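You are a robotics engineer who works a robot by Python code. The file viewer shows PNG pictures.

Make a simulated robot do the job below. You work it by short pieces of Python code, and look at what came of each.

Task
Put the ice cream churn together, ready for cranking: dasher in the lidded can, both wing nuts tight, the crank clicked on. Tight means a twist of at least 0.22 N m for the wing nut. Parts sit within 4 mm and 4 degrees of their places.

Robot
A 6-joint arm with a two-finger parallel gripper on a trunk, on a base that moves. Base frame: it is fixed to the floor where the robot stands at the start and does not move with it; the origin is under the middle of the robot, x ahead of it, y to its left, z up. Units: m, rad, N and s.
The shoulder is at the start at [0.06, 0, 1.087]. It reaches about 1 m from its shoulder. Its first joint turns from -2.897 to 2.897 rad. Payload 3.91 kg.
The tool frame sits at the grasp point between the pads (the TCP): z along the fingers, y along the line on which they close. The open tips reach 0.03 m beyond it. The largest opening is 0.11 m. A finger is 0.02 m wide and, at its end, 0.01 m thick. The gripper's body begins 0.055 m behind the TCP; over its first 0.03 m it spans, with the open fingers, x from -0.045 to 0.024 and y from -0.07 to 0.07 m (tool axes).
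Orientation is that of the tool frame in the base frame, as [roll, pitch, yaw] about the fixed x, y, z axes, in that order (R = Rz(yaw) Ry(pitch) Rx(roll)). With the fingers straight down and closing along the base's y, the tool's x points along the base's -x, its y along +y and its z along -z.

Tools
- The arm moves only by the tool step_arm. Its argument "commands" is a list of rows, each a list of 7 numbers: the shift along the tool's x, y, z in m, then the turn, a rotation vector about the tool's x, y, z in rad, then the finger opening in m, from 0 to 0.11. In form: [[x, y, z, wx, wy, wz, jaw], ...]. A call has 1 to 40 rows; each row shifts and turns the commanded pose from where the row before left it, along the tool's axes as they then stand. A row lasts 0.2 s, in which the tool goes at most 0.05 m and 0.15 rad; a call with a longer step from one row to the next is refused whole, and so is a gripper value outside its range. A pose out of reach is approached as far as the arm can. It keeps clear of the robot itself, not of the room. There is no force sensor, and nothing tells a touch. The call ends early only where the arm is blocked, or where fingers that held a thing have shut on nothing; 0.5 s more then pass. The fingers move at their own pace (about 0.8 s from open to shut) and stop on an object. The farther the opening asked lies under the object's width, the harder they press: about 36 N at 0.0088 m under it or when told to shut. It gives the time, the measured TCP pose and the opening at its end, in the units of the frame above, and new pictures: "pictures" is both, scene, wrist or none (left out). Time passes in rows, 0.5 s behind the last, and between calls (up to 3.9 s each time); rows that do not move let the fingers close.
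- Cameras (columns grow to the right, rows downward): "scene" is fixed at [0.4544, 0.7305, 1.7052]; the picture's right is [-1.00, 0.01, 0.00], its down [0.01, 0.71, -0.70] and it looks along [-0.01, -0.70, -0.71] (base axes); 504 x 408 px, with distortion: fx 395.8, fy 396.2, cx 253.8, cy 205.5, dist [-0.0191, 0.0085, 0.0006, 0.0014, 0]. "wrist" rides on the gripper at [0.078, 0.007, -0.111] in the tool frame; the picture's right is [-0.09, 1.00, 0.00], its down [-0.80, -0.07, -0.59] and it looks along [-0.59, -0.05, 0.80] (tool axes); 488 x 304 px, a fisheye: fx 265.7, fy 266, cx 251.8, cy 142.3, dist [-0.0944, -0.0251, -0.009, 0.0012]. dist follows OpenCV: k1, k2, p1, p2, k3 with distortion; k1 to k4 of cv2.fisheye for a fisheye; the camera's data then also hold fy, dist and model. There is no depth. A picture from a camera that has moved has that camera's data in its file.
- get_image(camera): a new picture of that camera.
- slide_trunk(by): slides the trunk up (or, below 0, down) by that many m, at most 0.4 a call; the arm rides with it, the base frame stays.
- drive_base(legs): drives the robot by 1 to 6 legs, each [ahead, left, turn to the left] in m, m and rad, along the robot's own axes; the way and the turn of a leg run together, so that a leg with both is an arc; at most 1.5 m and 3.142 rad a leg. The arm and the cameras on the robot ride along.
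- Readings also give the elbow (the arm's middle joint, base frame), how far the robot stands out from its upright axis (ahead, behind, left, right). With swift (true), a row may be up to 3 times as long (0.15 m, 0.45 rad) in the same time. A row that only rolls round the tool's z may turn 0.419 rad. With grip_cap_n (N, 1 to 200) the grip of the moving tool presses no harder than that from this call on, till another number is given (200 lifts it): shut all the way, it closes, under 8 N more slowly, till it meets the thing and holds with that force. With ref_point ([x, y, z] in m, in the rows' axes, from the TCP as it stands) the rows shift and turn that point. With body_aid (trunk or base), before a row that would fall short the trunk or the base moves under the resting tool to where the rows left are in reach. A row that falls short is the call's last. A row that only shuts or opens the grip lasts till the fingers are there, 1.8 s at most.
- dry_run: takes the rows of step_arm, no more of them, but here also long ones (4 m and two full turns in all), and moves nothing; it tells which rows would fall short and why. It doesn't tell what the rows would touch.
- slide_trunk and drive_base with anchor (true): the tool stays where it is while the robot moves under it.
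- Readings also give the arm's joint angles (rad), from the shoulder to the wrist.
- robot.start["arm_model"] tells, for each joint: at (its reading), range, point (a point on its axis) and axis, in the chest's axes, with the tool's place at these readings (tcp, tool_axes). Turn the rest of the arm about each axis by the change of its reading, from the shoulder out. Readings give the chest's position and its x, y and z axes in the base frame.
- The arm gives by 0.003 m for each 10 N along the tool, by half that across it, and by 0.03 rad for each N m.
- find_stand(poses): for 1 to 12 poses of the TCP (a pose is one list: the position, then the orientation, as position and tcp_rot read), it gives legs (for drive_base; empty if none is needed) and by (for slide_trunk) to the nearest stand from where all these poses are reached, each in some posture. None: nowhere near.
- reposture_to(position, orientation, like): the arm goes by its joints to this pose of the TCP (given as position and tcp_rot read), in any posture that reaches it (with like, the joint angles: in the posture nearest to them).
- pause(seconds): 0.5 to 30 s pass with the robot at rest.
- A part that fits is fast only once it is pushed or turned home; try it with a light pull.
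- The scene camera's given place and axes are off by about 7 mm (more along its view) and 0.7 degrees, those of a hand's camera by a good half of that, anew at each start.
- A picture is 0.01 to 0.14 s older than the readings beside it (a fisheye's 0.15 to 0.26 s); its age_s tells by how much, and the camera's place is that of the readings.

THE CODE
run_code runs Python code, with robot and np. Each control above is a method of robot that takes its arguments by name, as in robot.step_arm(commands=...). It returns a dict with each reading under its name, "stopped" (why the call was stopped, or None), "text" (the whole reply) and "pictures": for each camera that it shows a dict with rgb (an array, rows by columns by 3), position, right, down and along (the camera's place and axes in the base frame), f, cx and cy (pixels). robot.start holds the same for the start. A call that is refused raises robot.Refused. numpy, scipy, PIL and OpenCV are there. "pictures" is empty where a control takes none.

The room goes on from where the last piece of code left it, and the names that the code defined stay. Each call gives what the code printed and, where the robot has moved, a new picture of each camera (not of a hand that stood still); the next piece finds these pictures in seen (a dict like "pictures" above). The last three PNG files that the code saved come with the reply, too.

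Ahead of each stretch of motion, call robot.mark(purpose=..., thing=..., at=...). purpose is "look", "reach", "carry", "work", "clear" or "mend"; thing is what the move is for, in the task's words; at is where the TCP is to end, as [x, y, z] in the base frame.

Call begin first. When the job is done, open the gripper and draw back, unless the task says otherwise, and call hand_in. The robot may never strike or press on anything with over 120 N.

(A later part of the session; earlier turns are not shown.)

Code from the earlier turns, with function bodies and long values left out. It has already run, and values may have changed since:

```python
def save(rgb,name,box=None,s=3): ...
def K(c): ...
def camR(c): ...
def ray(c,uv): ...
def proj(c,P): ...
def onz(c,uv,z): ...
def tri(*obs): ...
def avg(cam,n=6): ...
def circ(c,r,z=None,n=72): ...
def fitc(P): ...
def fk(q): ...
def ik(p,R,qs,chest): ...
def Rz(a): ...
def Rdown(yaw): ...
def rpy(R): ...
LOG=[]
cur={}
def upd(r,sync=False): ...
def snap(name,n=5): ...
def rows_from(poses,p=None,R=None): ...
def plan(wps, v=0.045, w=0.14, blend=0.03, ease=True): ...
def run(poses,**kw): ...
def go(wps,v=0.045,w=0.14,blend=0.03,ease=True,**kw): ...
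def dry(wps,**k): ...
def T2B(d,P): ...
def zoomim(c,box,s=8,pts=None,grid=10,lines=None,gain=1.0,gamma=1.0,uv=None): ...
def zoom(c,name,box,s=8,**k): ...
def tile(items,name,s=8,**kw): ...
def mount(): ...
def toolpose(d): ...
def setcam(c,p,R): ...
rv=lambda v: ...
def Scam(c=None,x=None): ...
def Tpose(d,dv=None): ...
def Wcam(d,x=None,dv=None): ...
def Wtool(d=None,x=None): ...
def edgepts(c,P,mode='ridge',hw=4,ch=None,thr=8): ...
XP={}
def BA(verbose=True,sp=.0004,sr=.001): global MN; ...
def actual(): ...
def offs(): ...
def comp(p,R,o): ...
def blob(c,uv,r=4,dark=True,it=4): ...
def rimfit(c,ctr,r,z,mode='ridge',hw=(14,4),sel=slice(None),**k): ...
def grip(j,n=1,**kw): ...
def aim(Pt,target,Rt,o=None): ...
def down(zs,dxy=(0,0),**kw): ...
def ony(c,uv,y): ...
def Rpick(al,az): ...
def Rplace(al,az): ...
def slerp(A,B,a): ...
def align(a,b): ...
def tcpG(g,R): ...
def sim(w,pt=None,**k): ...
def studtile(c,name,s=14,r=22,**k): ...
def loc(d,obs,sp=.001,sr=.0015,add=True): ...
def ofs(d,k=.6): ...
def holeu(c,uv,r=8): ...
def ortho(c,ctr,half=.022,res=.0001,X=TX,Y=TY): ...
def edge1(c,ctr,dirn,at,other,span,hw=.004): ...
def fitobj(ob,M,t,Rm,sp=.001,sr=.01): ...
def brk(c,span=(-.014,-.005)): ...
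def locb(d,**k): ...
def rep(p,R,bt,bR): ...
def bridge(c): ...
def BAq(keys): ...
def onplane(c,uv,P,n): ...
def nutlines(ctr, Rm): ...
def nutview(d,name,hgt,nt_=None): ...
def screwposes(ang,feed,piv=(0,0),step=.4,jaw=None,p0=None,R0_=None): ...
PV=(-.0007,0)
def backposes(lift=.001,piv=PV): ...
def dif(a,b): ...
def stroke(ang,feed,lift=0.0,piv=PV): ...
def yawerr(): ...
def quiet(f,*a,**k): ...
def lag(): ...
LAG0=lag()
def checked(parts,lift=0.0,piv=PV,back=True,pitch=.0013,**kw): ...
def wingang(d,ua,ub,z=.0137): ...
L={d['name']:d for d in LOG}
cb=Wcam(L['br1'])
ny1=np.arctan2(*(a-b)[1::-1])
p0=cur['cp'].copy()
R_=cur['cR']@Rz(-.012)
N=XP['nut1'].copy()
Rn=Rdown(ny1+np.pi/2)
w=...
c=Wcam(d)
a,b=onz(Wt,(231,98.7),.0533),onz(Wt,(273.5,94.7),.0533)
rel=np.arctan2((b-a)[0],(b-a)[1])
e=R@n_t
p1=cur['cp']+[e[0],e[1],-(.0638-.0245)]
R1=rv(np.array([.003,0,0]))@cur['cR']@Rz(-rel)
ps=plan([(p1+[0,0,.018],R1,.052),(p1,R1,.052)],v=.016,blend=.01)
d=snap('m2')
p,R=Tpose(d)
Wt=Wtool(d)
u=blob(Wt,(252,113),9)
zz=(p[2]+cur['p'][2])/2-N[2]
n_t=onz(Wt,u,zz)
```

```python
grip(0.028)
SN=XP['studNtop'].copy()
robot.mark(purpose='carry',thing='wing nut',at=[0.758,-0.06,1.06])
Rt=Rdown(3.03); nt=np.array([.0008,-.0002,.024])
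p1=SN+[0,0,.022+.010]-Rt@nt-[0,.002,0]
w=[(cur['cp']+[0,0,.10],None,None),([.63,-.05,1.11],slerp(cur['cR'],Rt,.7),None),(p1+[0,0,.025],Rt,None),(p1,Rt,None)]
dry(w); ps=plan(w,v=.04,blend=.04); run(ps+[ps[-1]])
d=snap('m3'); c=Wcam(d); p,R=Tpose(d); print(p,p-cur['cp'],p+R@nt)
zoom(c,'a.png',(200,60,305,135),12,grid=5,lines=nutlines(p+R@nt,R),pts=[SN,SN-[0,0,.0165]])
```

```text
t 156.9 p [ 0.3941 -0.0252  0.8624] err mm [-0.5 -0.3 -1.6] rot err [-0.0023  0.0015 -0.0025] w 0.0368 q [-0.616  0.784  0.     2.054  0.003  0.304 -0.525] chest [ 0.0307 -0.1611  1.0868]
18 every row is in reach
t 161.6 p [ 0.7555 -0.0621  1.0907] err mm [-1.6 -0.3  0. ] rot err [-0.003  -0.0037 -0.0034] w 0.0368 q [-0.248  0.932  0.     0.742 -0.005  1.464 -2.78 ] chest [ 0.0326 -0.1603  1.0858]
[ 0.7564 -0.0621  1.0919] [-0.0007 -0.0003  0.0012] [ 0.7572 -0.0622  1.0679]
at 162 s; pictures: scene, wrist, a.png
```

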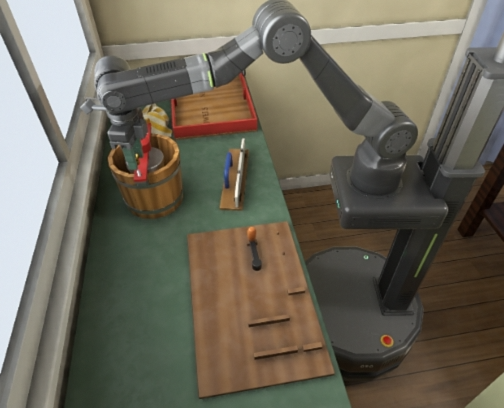

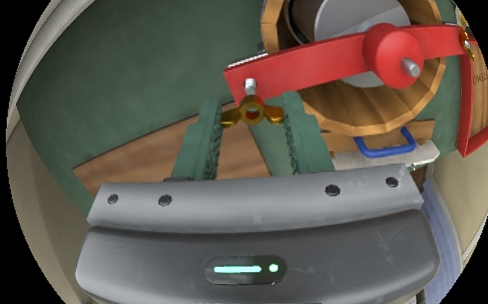

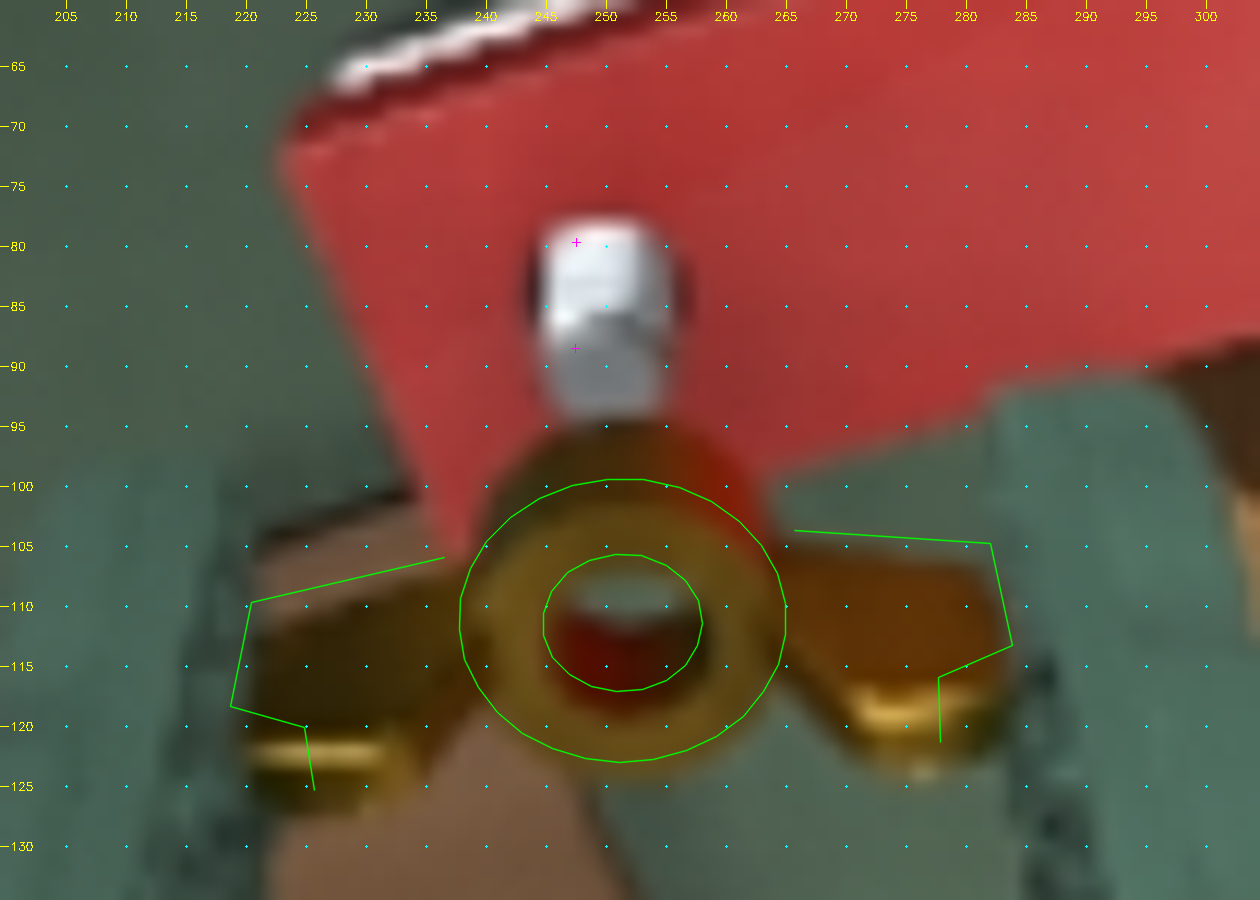

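```python
Wt=Wtool(d); nt=onz(Wt,(251.7,113.1),.0235); s_t=onz(Wt,(249.7,90.7),.0565); e=R@(s_t-nt); print(nt,s_t,e)
ps=plan([(cur['cp']+[e[0],e[1],-.019],cur['cR']@Rz(-.1),None)],v=.008); run(ps+[ps[-1]])
d=snap('m4'); p,R=Tpose(d); print(p,p-cur['cp'],p+R@nt)
nutview(d,'a.png',(p[2]+cur['p'][2])/2-nt[2]-1.018)
```

```text
[-0.     -0.0001  0.0235] [-0.0005 -0.0014  0.0565] [-0.0002  0.0012 -0.033 ]
t 162.6 p [ 0.7575 -0.0599  1.069 ] err mm [ 0.7  0.8 -2.7] rot err [-0.0066  0.0031 -0.0044] w 0.0368 q [-0.251  0.951  0.     0.764 -0.007  1.428 -2.876] chest [ 0.0327 -0.1603  1.0858]
[ 0.7566 -0.0597  1.0702] [-0.0002  0.001  -0.0015] [ 0.7565 -0.0598  1.0467]
at 163 s; pictures: scene, wrist, a.png
```

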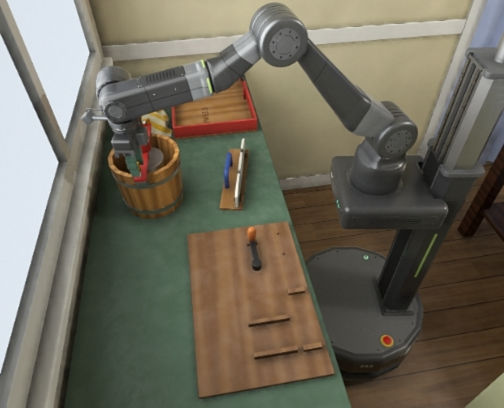

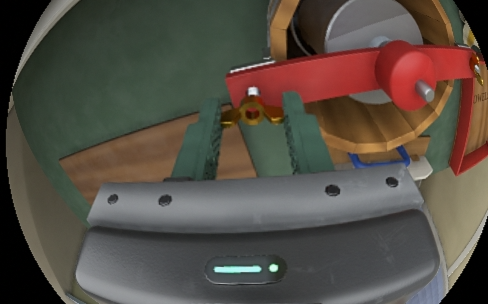

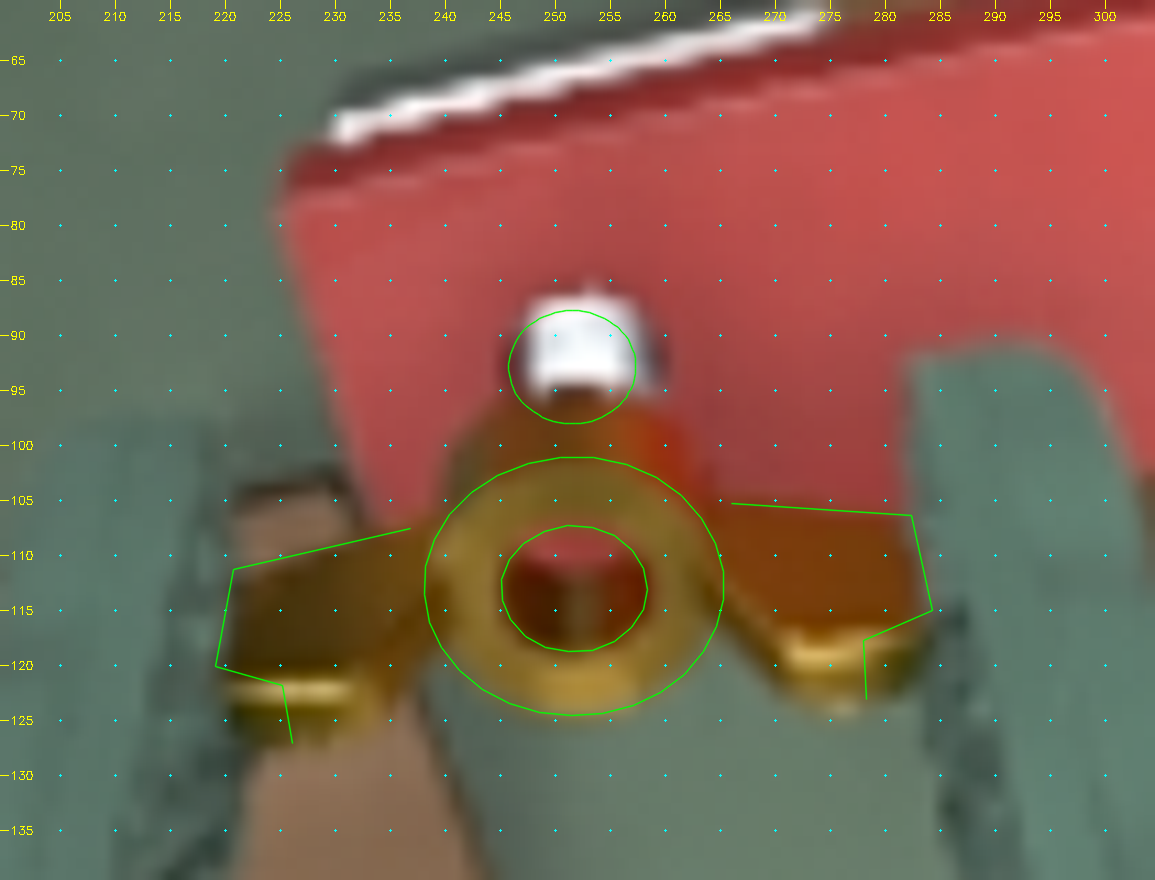

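```python
e=R@np.array([.0006,.0007,0])
down([.003,.007,.011,.014,.016,.016],e[:2])
d=snap('m5'); p,R=Tpose(d); print(p,p-cur['cp'],p+R@nt)
nutview(d,'a.png',(p[2]+cur['p'][2])/2-nt[2]-1.018)
```

```text
t 163.9 p [ 0.7565 -0.0604  1.0582] err mm [-0.9  1.   2.5] rot err [-0.0066  0.0011 -0.0044] w 0.0368 q [-0.248  0.965  0.     0.775 -0.005  1.403 -2.878] chest [ 0.0298 -0.1616  1.0859]
[ 0.758  -0.0616  1.0583] [ 0.0006 -0.0003  0.0026] [ 0.7579 -0.0617  1.0348]
at 164 s; pictures: scene, wrist, a.png
```

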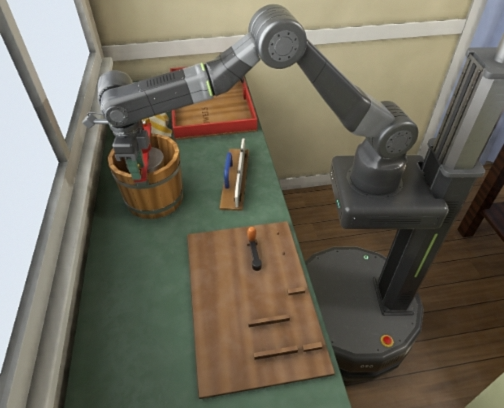

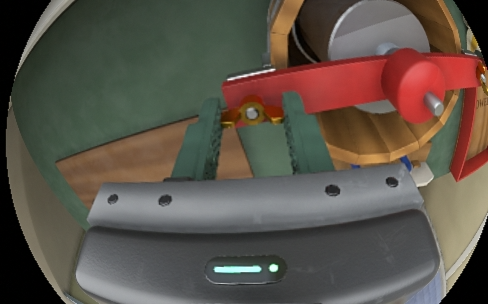

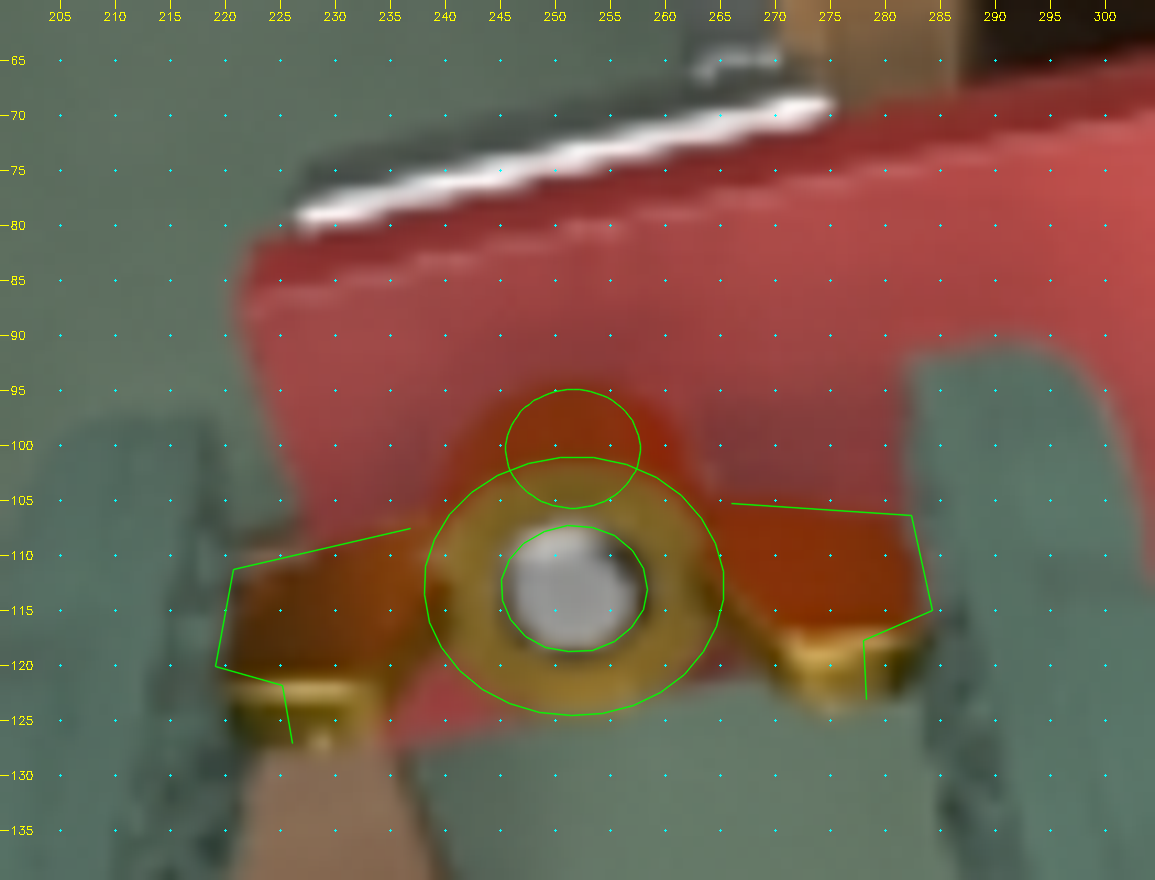

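```python
robot.mark(purpose='work',thing='wing nut',at=[0.758,-0.06,1.052])
ps=screwposes(5.76,-.0005,(-.0002,0),step=.412); run(ps+[ps[-1]],grip_cap_n=20)
d=snap('m6'); p,R=Tpose(d); print(p,p-cur['cp'],p+R@nt,lag()-LAG0)
nutview(d,'a.png',(p[2]+cur['p'][2])/2-nt[2]-1.018)
```

```text
t 167.4 p [ 0.7582 -0.062   1.0562] err mm [ 0.8 -0.7  0. ] rot err [ 0.0005  0.0003 -0.0006] w 0.0373 q [-0.248  0.965  0.     0.777 -0.002  1.4    2.878] chest [ 0.0302 -0.1615  1.0857]
[ 0.7581 -0.0613  1.0574] [ 0.0007 -0.      0.0012] [ 0.7579 -0.0614  1.0339] -0.0008605936948060666
at 167 s; pictures: scene, wrist, a.png
```

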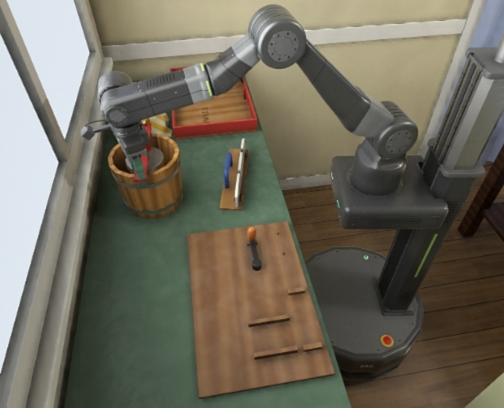

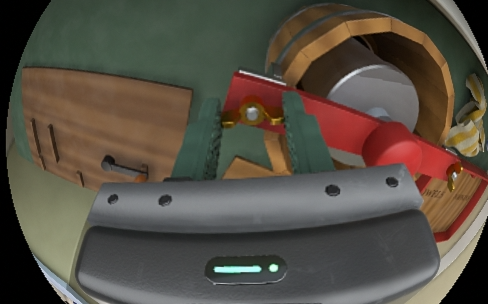

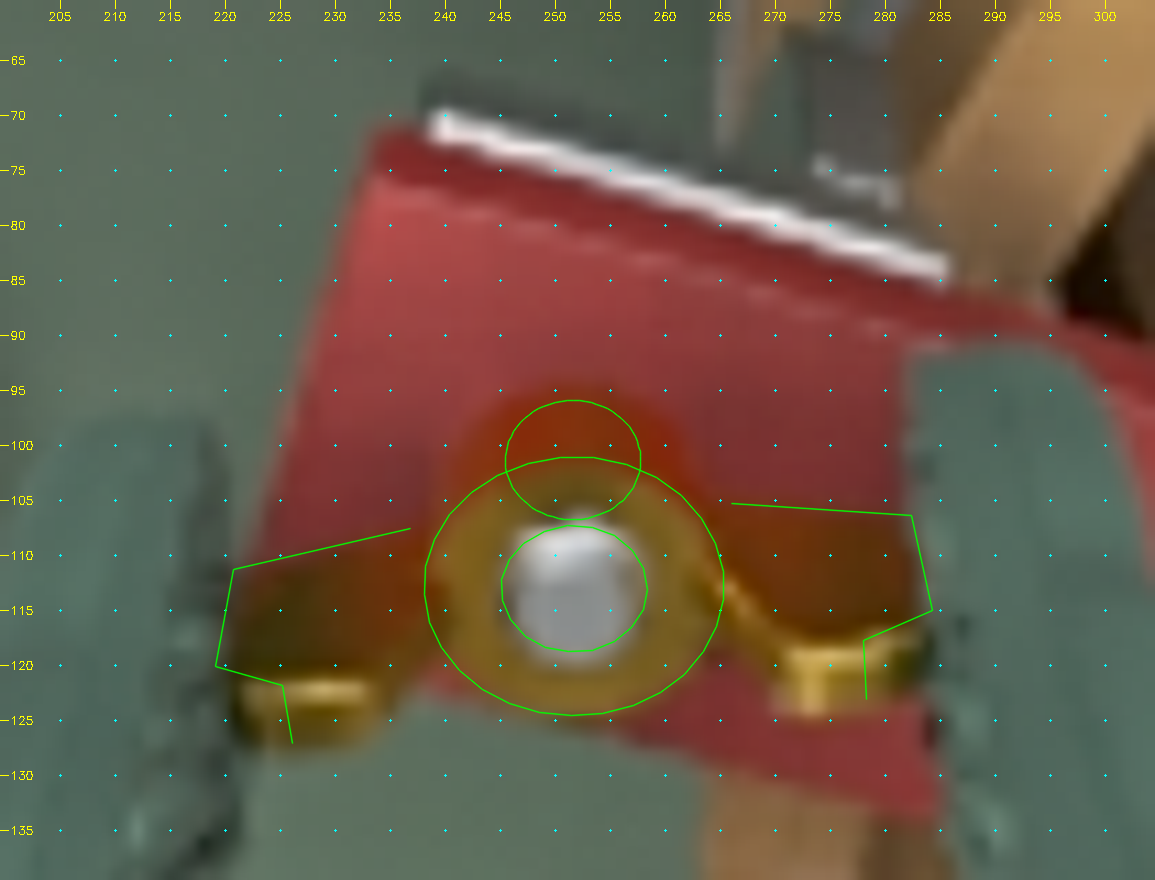

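```python
PV=(-.0003,0)
def backhub(a,lift=0.0):
    ps=[(cur['cp'],cur['cR'],.05)]+screwposes(-a,-lift,PV,jaw=.05,step=.412); return ps+[(ps[-1][0],ps[-1][1],.006)]
run(backhub(5.1,.0008),grip_cap_n=16)
d=snap('m7'); p,R=Tpose(d); print(p,p-cur['cp'],lag()-LAG0)
zoom(Wtool(d),'a.png',(200,66,305,158),10,grid=5,gamma=.8)
```

```text
t 173.7 p [ 0.7579 -0.0605  1.0548] err mm [ 0.5  1.1 -2.2] rot err [-0.0053  0.0055  0.0026] w 0.0141 q [-0.248  0.965  0.     0.778 -0.002  1.401 -2.225] chest [ 0.0316 -0.1596  1.0853]
[ 0.7586 -0.0611  1.0551] [ 0.0012  0.0005 -0.0019] 0.002137435236095886
at 174 s; pictures: scene, wrist, a.png
```

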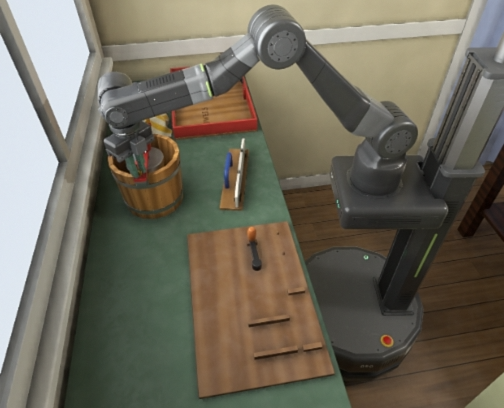

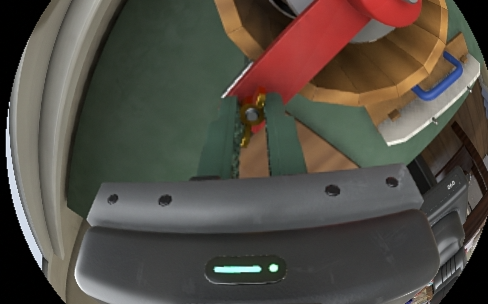

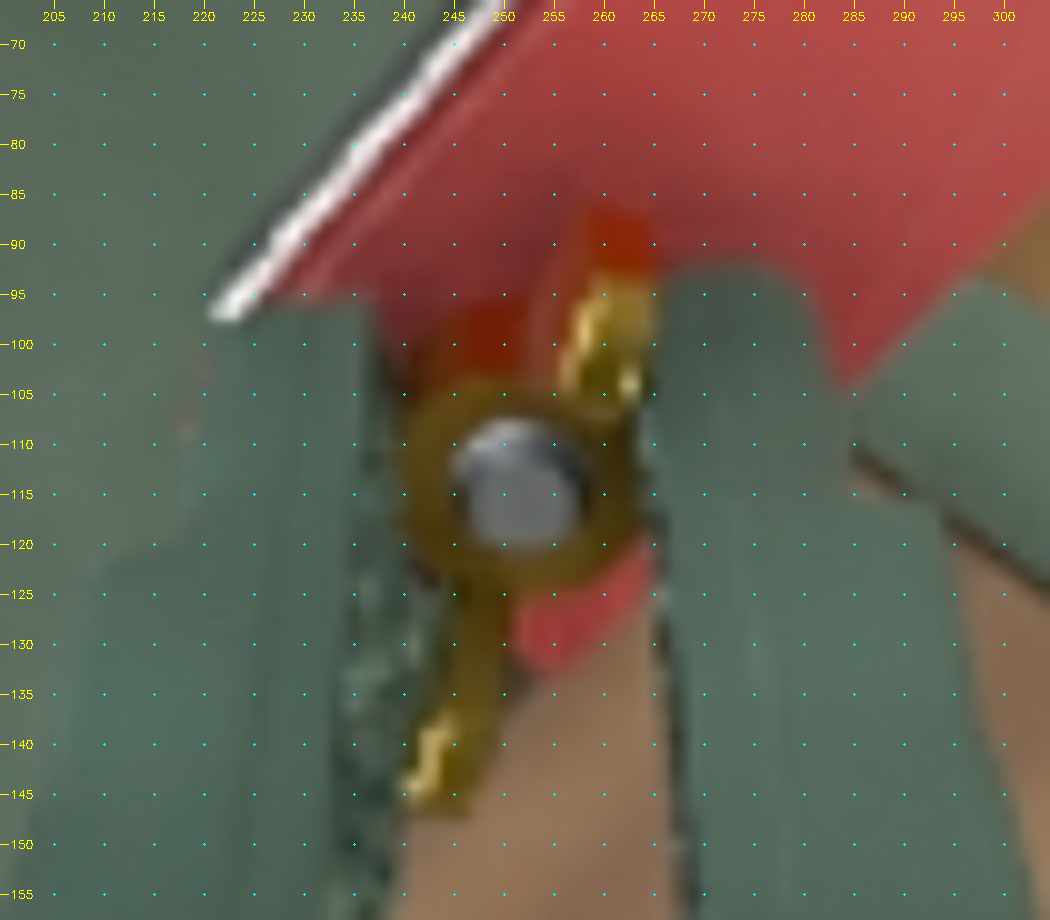

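```python
P_=.00125/2/np.pi
run(screwposes(5.1,5.1*P_,PV,step=.412)); print(lag()-LAG0)
b=backhub(5.8,.0002); f=screwposes(5.83,5.83*P_,PV,p0=b[-1][0],R0_=b[-1][1],jaw=.006,step=.412); run(b+f+[f[-1]])
d=snap('m8'); p,R=Tpose(d); print(p,p-cur['cp'],lag()-LAG0)
zoom(Wtool(d),'a.png',(200,66,305,158),10,grid=5,gamma=.8)
```

```text
t 176.7 p [ 0.757  -0.0602  1.0535] err mm [-0.4  1.1 -2.5] rot err [-0.0026 -0.0026  0.0014] w 0.0141 q [-0.248  0.962  0.     0.791 -0.003  1.388  2.878] chest [ 0.0318 -0.1598  1.0853]
-0.0006551879255107806
t 186.6 p [ 0.7582 -0.0609  1.0516] err mm [ 0.8  0.4 -3.4] rot err [-0.0008  0.0007 -0.0026] w 0.0141 q [-0.248  0.965  0.     0.787  0.     1.389  2.911] chest [ 0.0318 -0.1598  1.0853]
[ 0.7577 -0.061   1.0533] [ 0.0003  0.0003 -0.0017] -0.004200527980606328
at 187 s; pictures: scene, wrist, a.png
```

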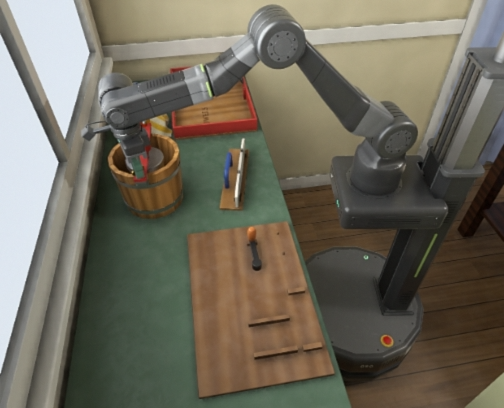

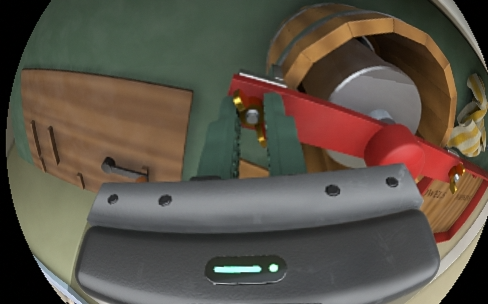

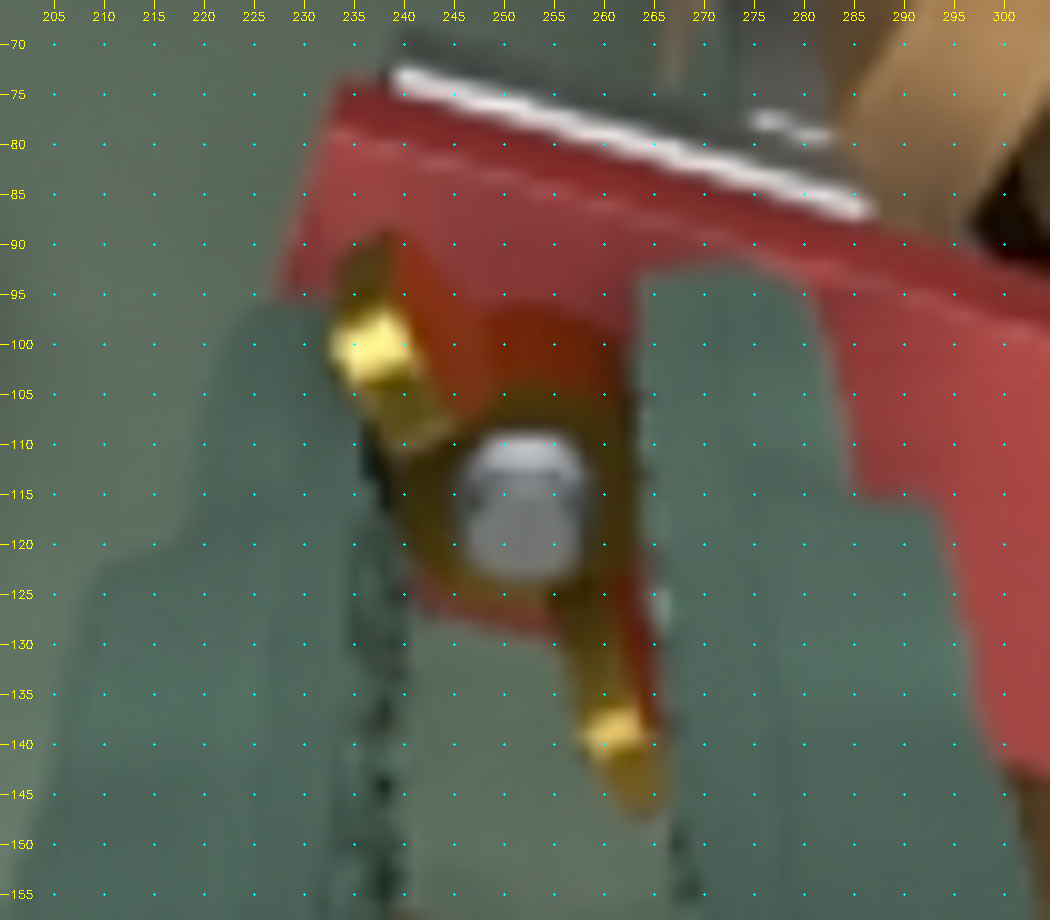

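```python
phi=wingang(d,(237.3,100.5),(261.8,141.5)); print(phi)
a=2*np.pi-(np.pi/2-phi)
b=backhub(a,.0018); b[-1]=(b[-1][0],b[-1][1],.028); f=screwposes(a,a*P_,PV,p0=b[-1][0],R0_=b[-1][1],jaw=.028,step=.412); run(b+f+[f[-1]])
d=snap('m9'); p,R=Tpose(d); print(p,p-cur['cp'],lag()-LAG0); L={d['name']:d for d in LOG}
tile([(Wtool(L[v]),(226,86,278,138)) for v in('n16','n20','m9')],'b.png',s=9,grid=5,gamma=.8)
```

```text
0.37757930539231094
t 194.5 p [ 0.7579 -0.061   1.0513] err mm [ 0.5  0.3 -4.5] rot err [-0.0038  0.0059 -0.0046] w 0.0371 q [-0.248  0.969  0.     0.782 -0.002  1.396  2.911] chest [ 0.0313 -0.1599  1.0853]
[ 0.7572 -0.0609  1.0517] [-0.0002  0.0004 -0.0041] -0.003852712837459471
at 194 s; pictures: scene, wrist, b.png
```

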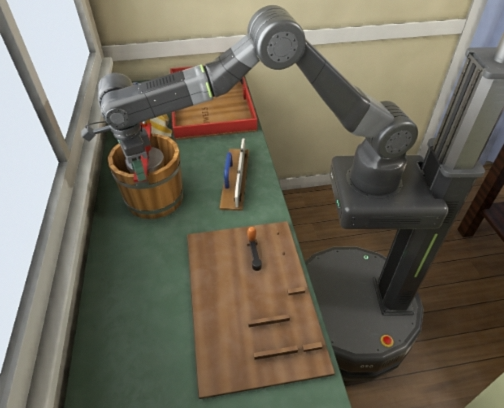

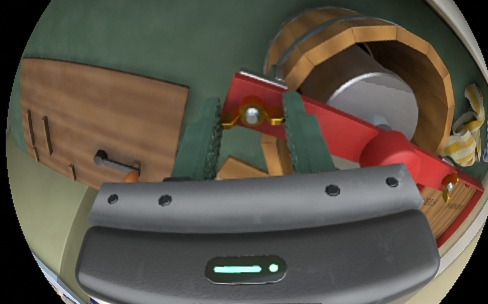

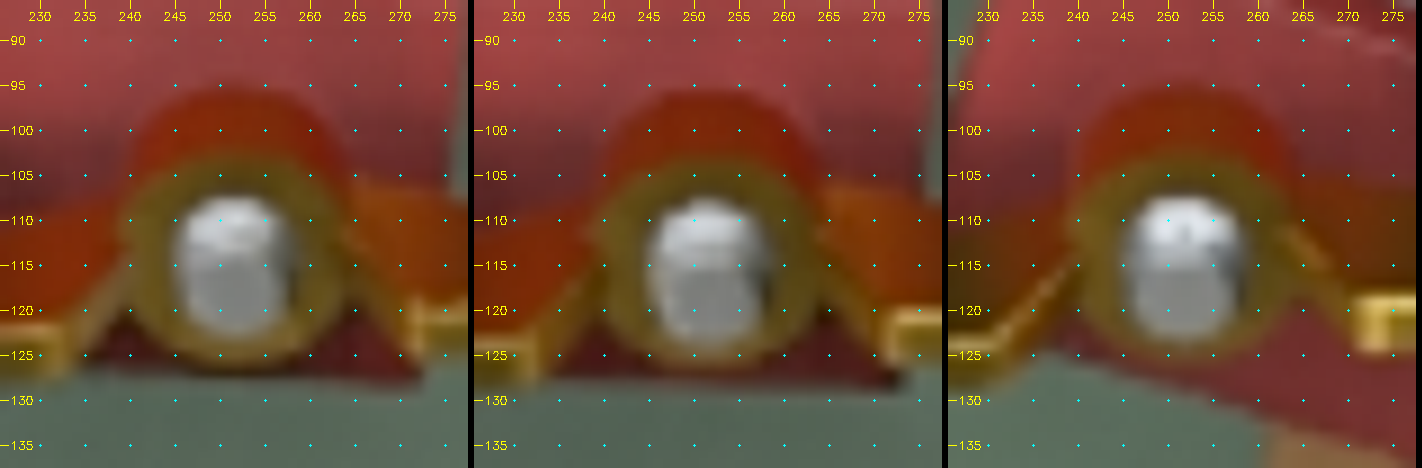

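```python
def tighten(parts,pre):
    for a in parts:
        p0,Rr=(pre[-1][0],pre[-1][1]) if pre else (cur['cp'],cur['cR'])
        r=quiet(run,pre+screwposes(a,P_*a,PV,p0=p0,R0_=Rr,jaw=.006,step=.412)); pre=[]
        print('t',r['time_s'],'J7',cur['q'][6],'lag',round(lag()-LAG0,4),'w',cur['w'],'dp',(1000*(cur['p']-cur['cp'])).round(1))
        if r['stopped'] or lag()-LAG0>.007 or cur['w']>.0152: return True
    return False
print(tighten([2.05]+[.37]*6,backhub(4.25,0)))
d=snap('m10'); L={d['name']:d for d in LOG}
tile([(Wtool(L[v]),(216,66,288,158)) for v in('n26','m10')],'b.png',s=9,grid=5,gamma=.8)
tile([(L[v]['S'],(100,110,190,225)) for v in('m1','m10')],'a.png',s=7,grid=10)
```

```text
t 201.2 J7 0.712 lag -0.0048 w 0.0146 dp [-0.7  1.3 -5.2]
t 201.8 J7 1.084 lag -0.0072 w 0.0146 dp [-0.6  1.4 -5.2]
t 202.3 J7 1.447 lag -0.0002 w 0.0146 dp [-0.5  1.4 -5.1]
t 203.0 J7 1.819 lag -0.0026 w 0.0146 dp [-0.4  1.4 -5.2]
t 203.5 J7 2.19 lag -0.0007 w 0.0146 dp [ 0.4  1.1 -4.6]
t 204.1 J7 2.557 lag 0.0023 w 0.0148 dp [ 0.4  0.9 -4.5]
t 204.8 J7 2.913 lag 0.0167 w 0.0154 dp [-0.   0.8 -4.4]
True
at 205 s; pictures: scene, wrist, b.png, a.png
```

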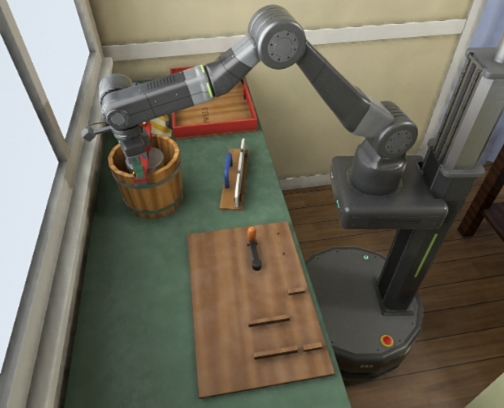

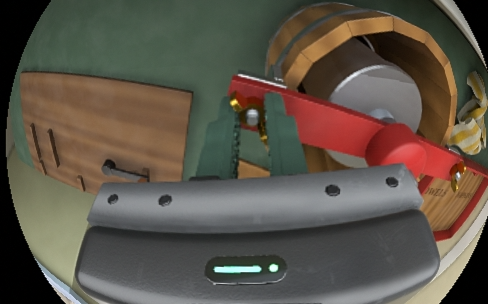

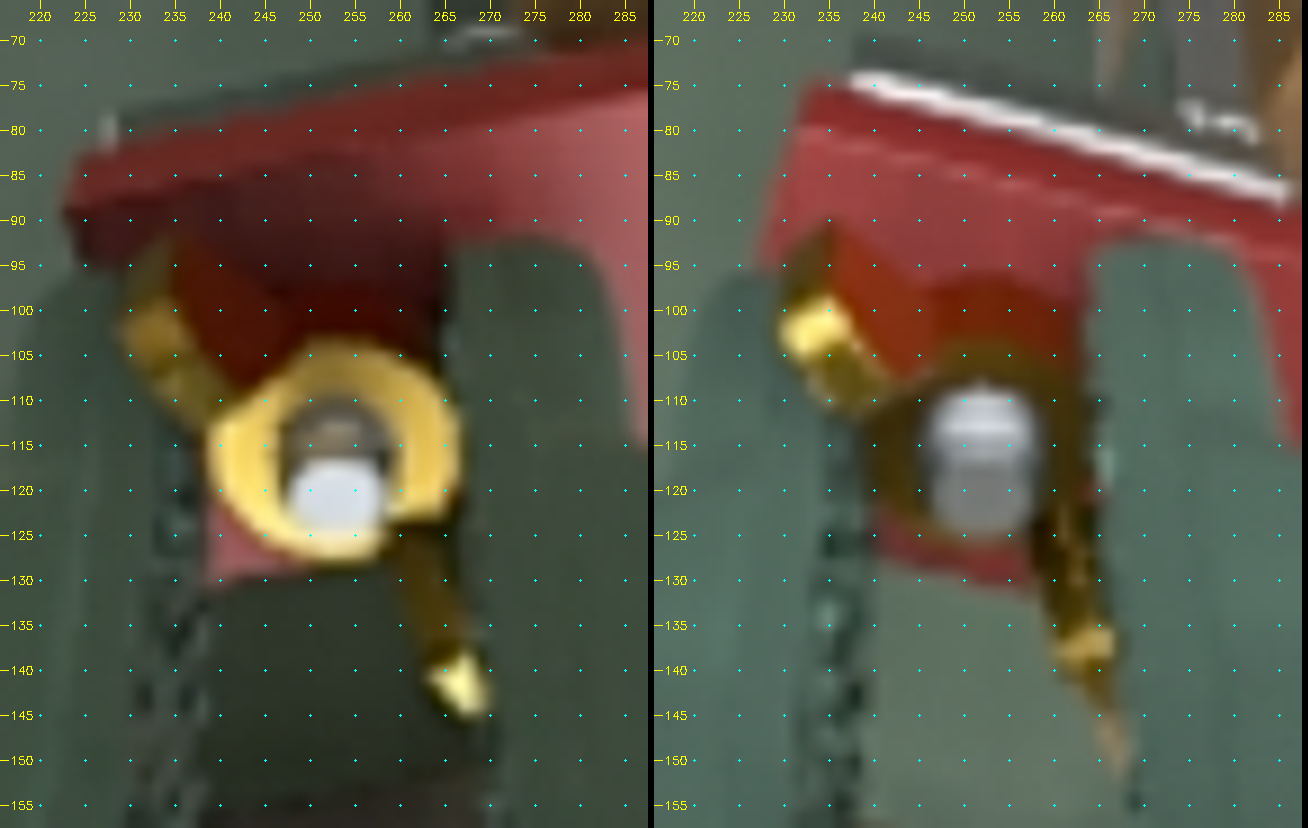

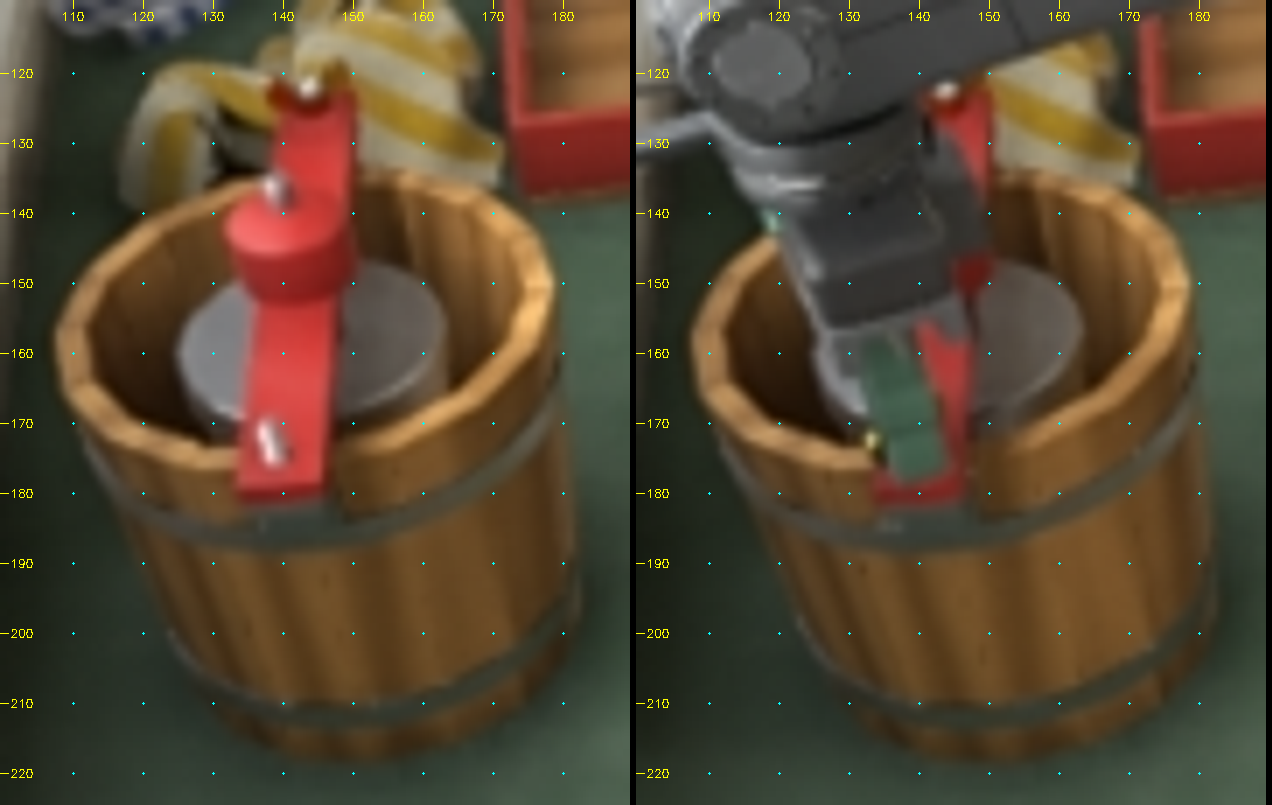

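```python
print(cur['r']['text'])
for a in(.03,.05,.07,.1): print(a,robot.dry_run(commands=[[0,0,0,0,0,a,.006]])['text'])
```

```text
time_s: 204.8
position: [0.7574, -0.0605, 1.0505]
tcp_rot: [3.135, 0.001, 0.478]
gripper_width: 0.0154
joint angles: [-0.25, 0.965, 0.0, 0.792, -0.005, 1.384, 2.913]
elbow: [0.4039, -0.0805, 1.3718]
joints allow a turn about the tool's z of: [0.0, -5.934]
trunk travel left (down, up): [-0.502, 0.038]
robot x, y, heading: [0.0323, -0.1582, -0.002]
stands out: [0.826, 0.28, 0.28, 0.28]
chest position: [0.0315, -0.1598, 1.0853]
chest axes: [[1.0, -0.0013, -0.0018], [0.0013, 1.0, -0.0005], [0.0018, 0.0005, 1.0]]
0.03 every row is in reach
0.05 every row is in reach
0.07 every row is in reach
0.1 every row is in reach
at 205 s; pictures: scene, wrist
```

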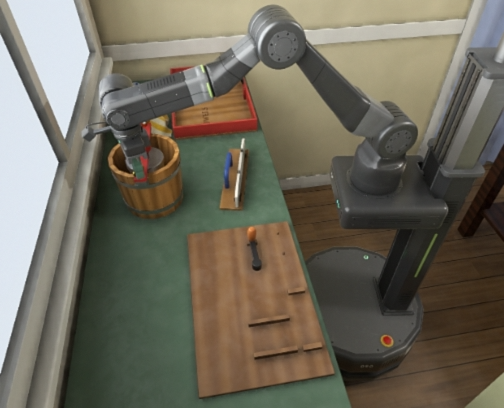

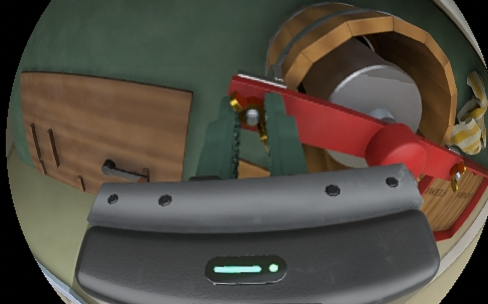

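```python
ps=screwposes(.06,0,PV); run(ps+[ps[-1]]); print('lag',lag()-LAG0)
d=snap('m11'); L={d['name']:d for d in LOG}
tile([(Wtool(L[v]),(216,66,288,158)) for v in('n26','m11')],'b.png',s=9,grid=5,gamma=.8)
tile([(Wcam(L['n1']),(295,0,375,125)),(Wcam(L['n2']),(320,15,425,150))],'a.png',s=7,gamma=.7)
tile([(Wcam(L['m11']),(92,150,152,190),dict(s=12)),(Wcam(L['can1']),(40,0,110,48),dict(s=9))],'c.png',gamma=.7)
```

```text
t 205.3 p [ 0.7575 -0.0605  1.0505] err mm [ 0.1  0.8 -4.4] rot err [-0.0054  0.0009  0.0204] w 0.0153 q [-0.25   0.967  0.     0.789 -0.005  1.388  2.971] chest [ 0.0315 -0.1599  1.0853]
lag 0.018708372111219784
at 205 s; pictures: scene, wrist, b.png, a.png, c.png
```

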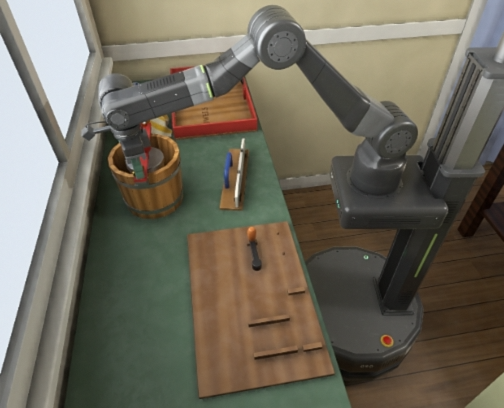

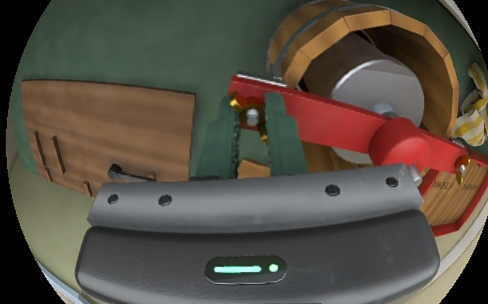

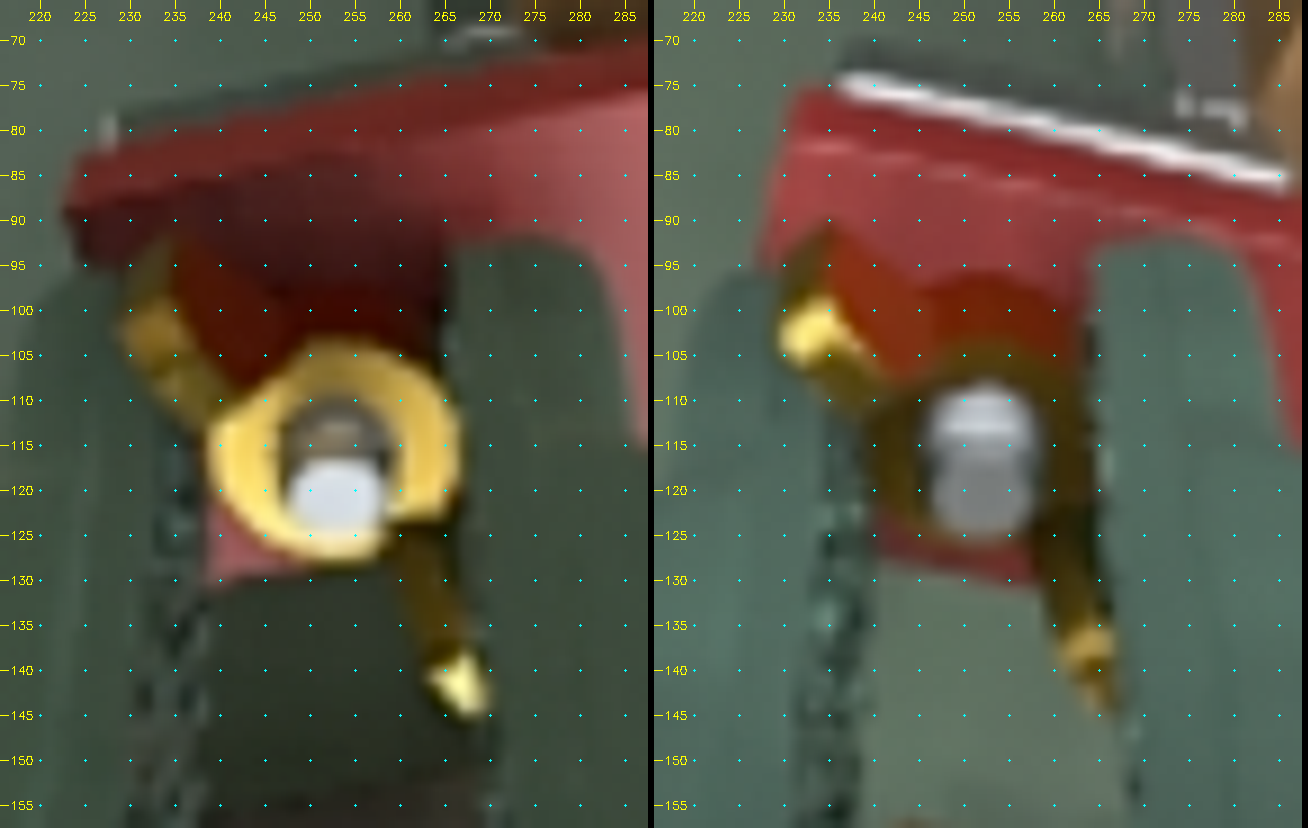

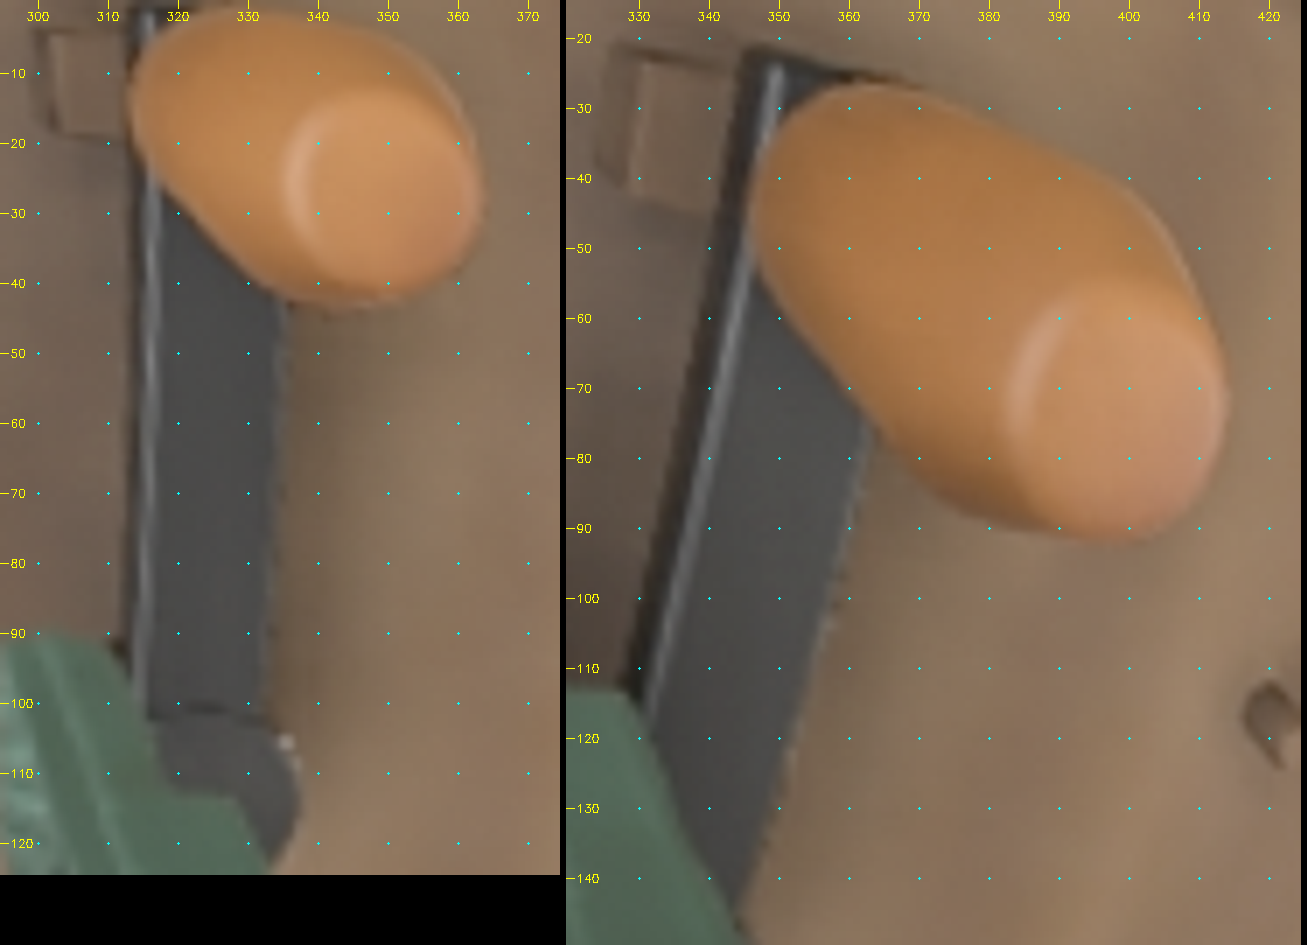

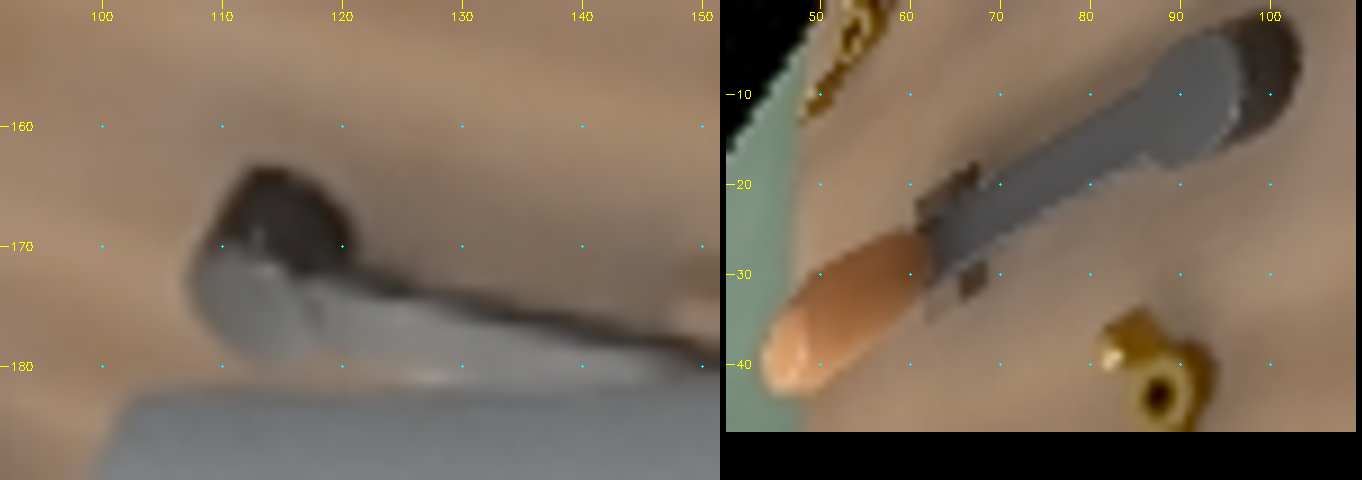

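```python
print(tri((Wcam(L['n1']),(349,26)),(Wcam(L['n2']),(398.5,72)),(Scam(),(251.1,228.5))))
robot.mark(purpose='clear',thing='wing nut',at=[0.758,-0.06,1.1])
p0=cur['cp'].copy(); R_=cur['cR']@Rz(-.02)
run([(p0,R_,.04)],grip_cap_n=200)
H=XP['crankhub'].copy(); Rc=Rdown(-1.406)
robot.mark(purpose='reach',thing='crank',at=(H+[0,0,.014]).round(4).tolist())
w=[(p0+[0,0,.05],None,.04),([.62,.015,1.07],slerp(R_,Rc,.5),.048),(H+[.015,-.008,.115],Rc,.048),(H+[0,-.002,.058],Rc,.048)]
dry(w); ps=plan(w,blend=.04); run(ps+[ps[-1]])
d=snap('k1'); c=Wcam(d); p,R=Tpose(d); print(p,p-cur['cp'])
zoom(c,'a.png',(195,50,315,185),7,grid=5,lines=[circ(H,.0115),circ(H-[0,0,.022],.0115)],gamma=.8)
tile([(L['m1']['S'],(100,110,190,225)),(d['S'],(100,110,190,225))],'b.png',s=7,grid=10)
```

```text
(array([0.4624, 0.0226, 0.8931]), [array([-1. , -0.2]), array([2.5, 0.3]), array([-0.1,  0.2])])
t 206.1 p [ 0.7575 -0.0596  1.0503] err mm [ 0.1  1.7 -4.6] rot err [-0.0062  0.0027  0.0024] w 0.0401 q [-0.251  0.969  0.     0.785 -0.005  1.389  2.969] chest [ 0.0316 -0.1596  1.0853]
13 every row is in reach
t 209.3 p [0.4478 0.1003 0.9017] err mm [-0.4  1.4 -6.1] rot err [-0.0049  0.0049 -0.0046] w 0.0484 q [-0.778  0.778  0.     1.733 -0.002  0.639  2.189] chest [ 0.0291 -0.16    1.0867]
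[0.4483 0.0996 0.9031] [ 0.0001  0.0007 -0.0047]
at 209 s; pictures: scene, wrist, a.png, b.png
```

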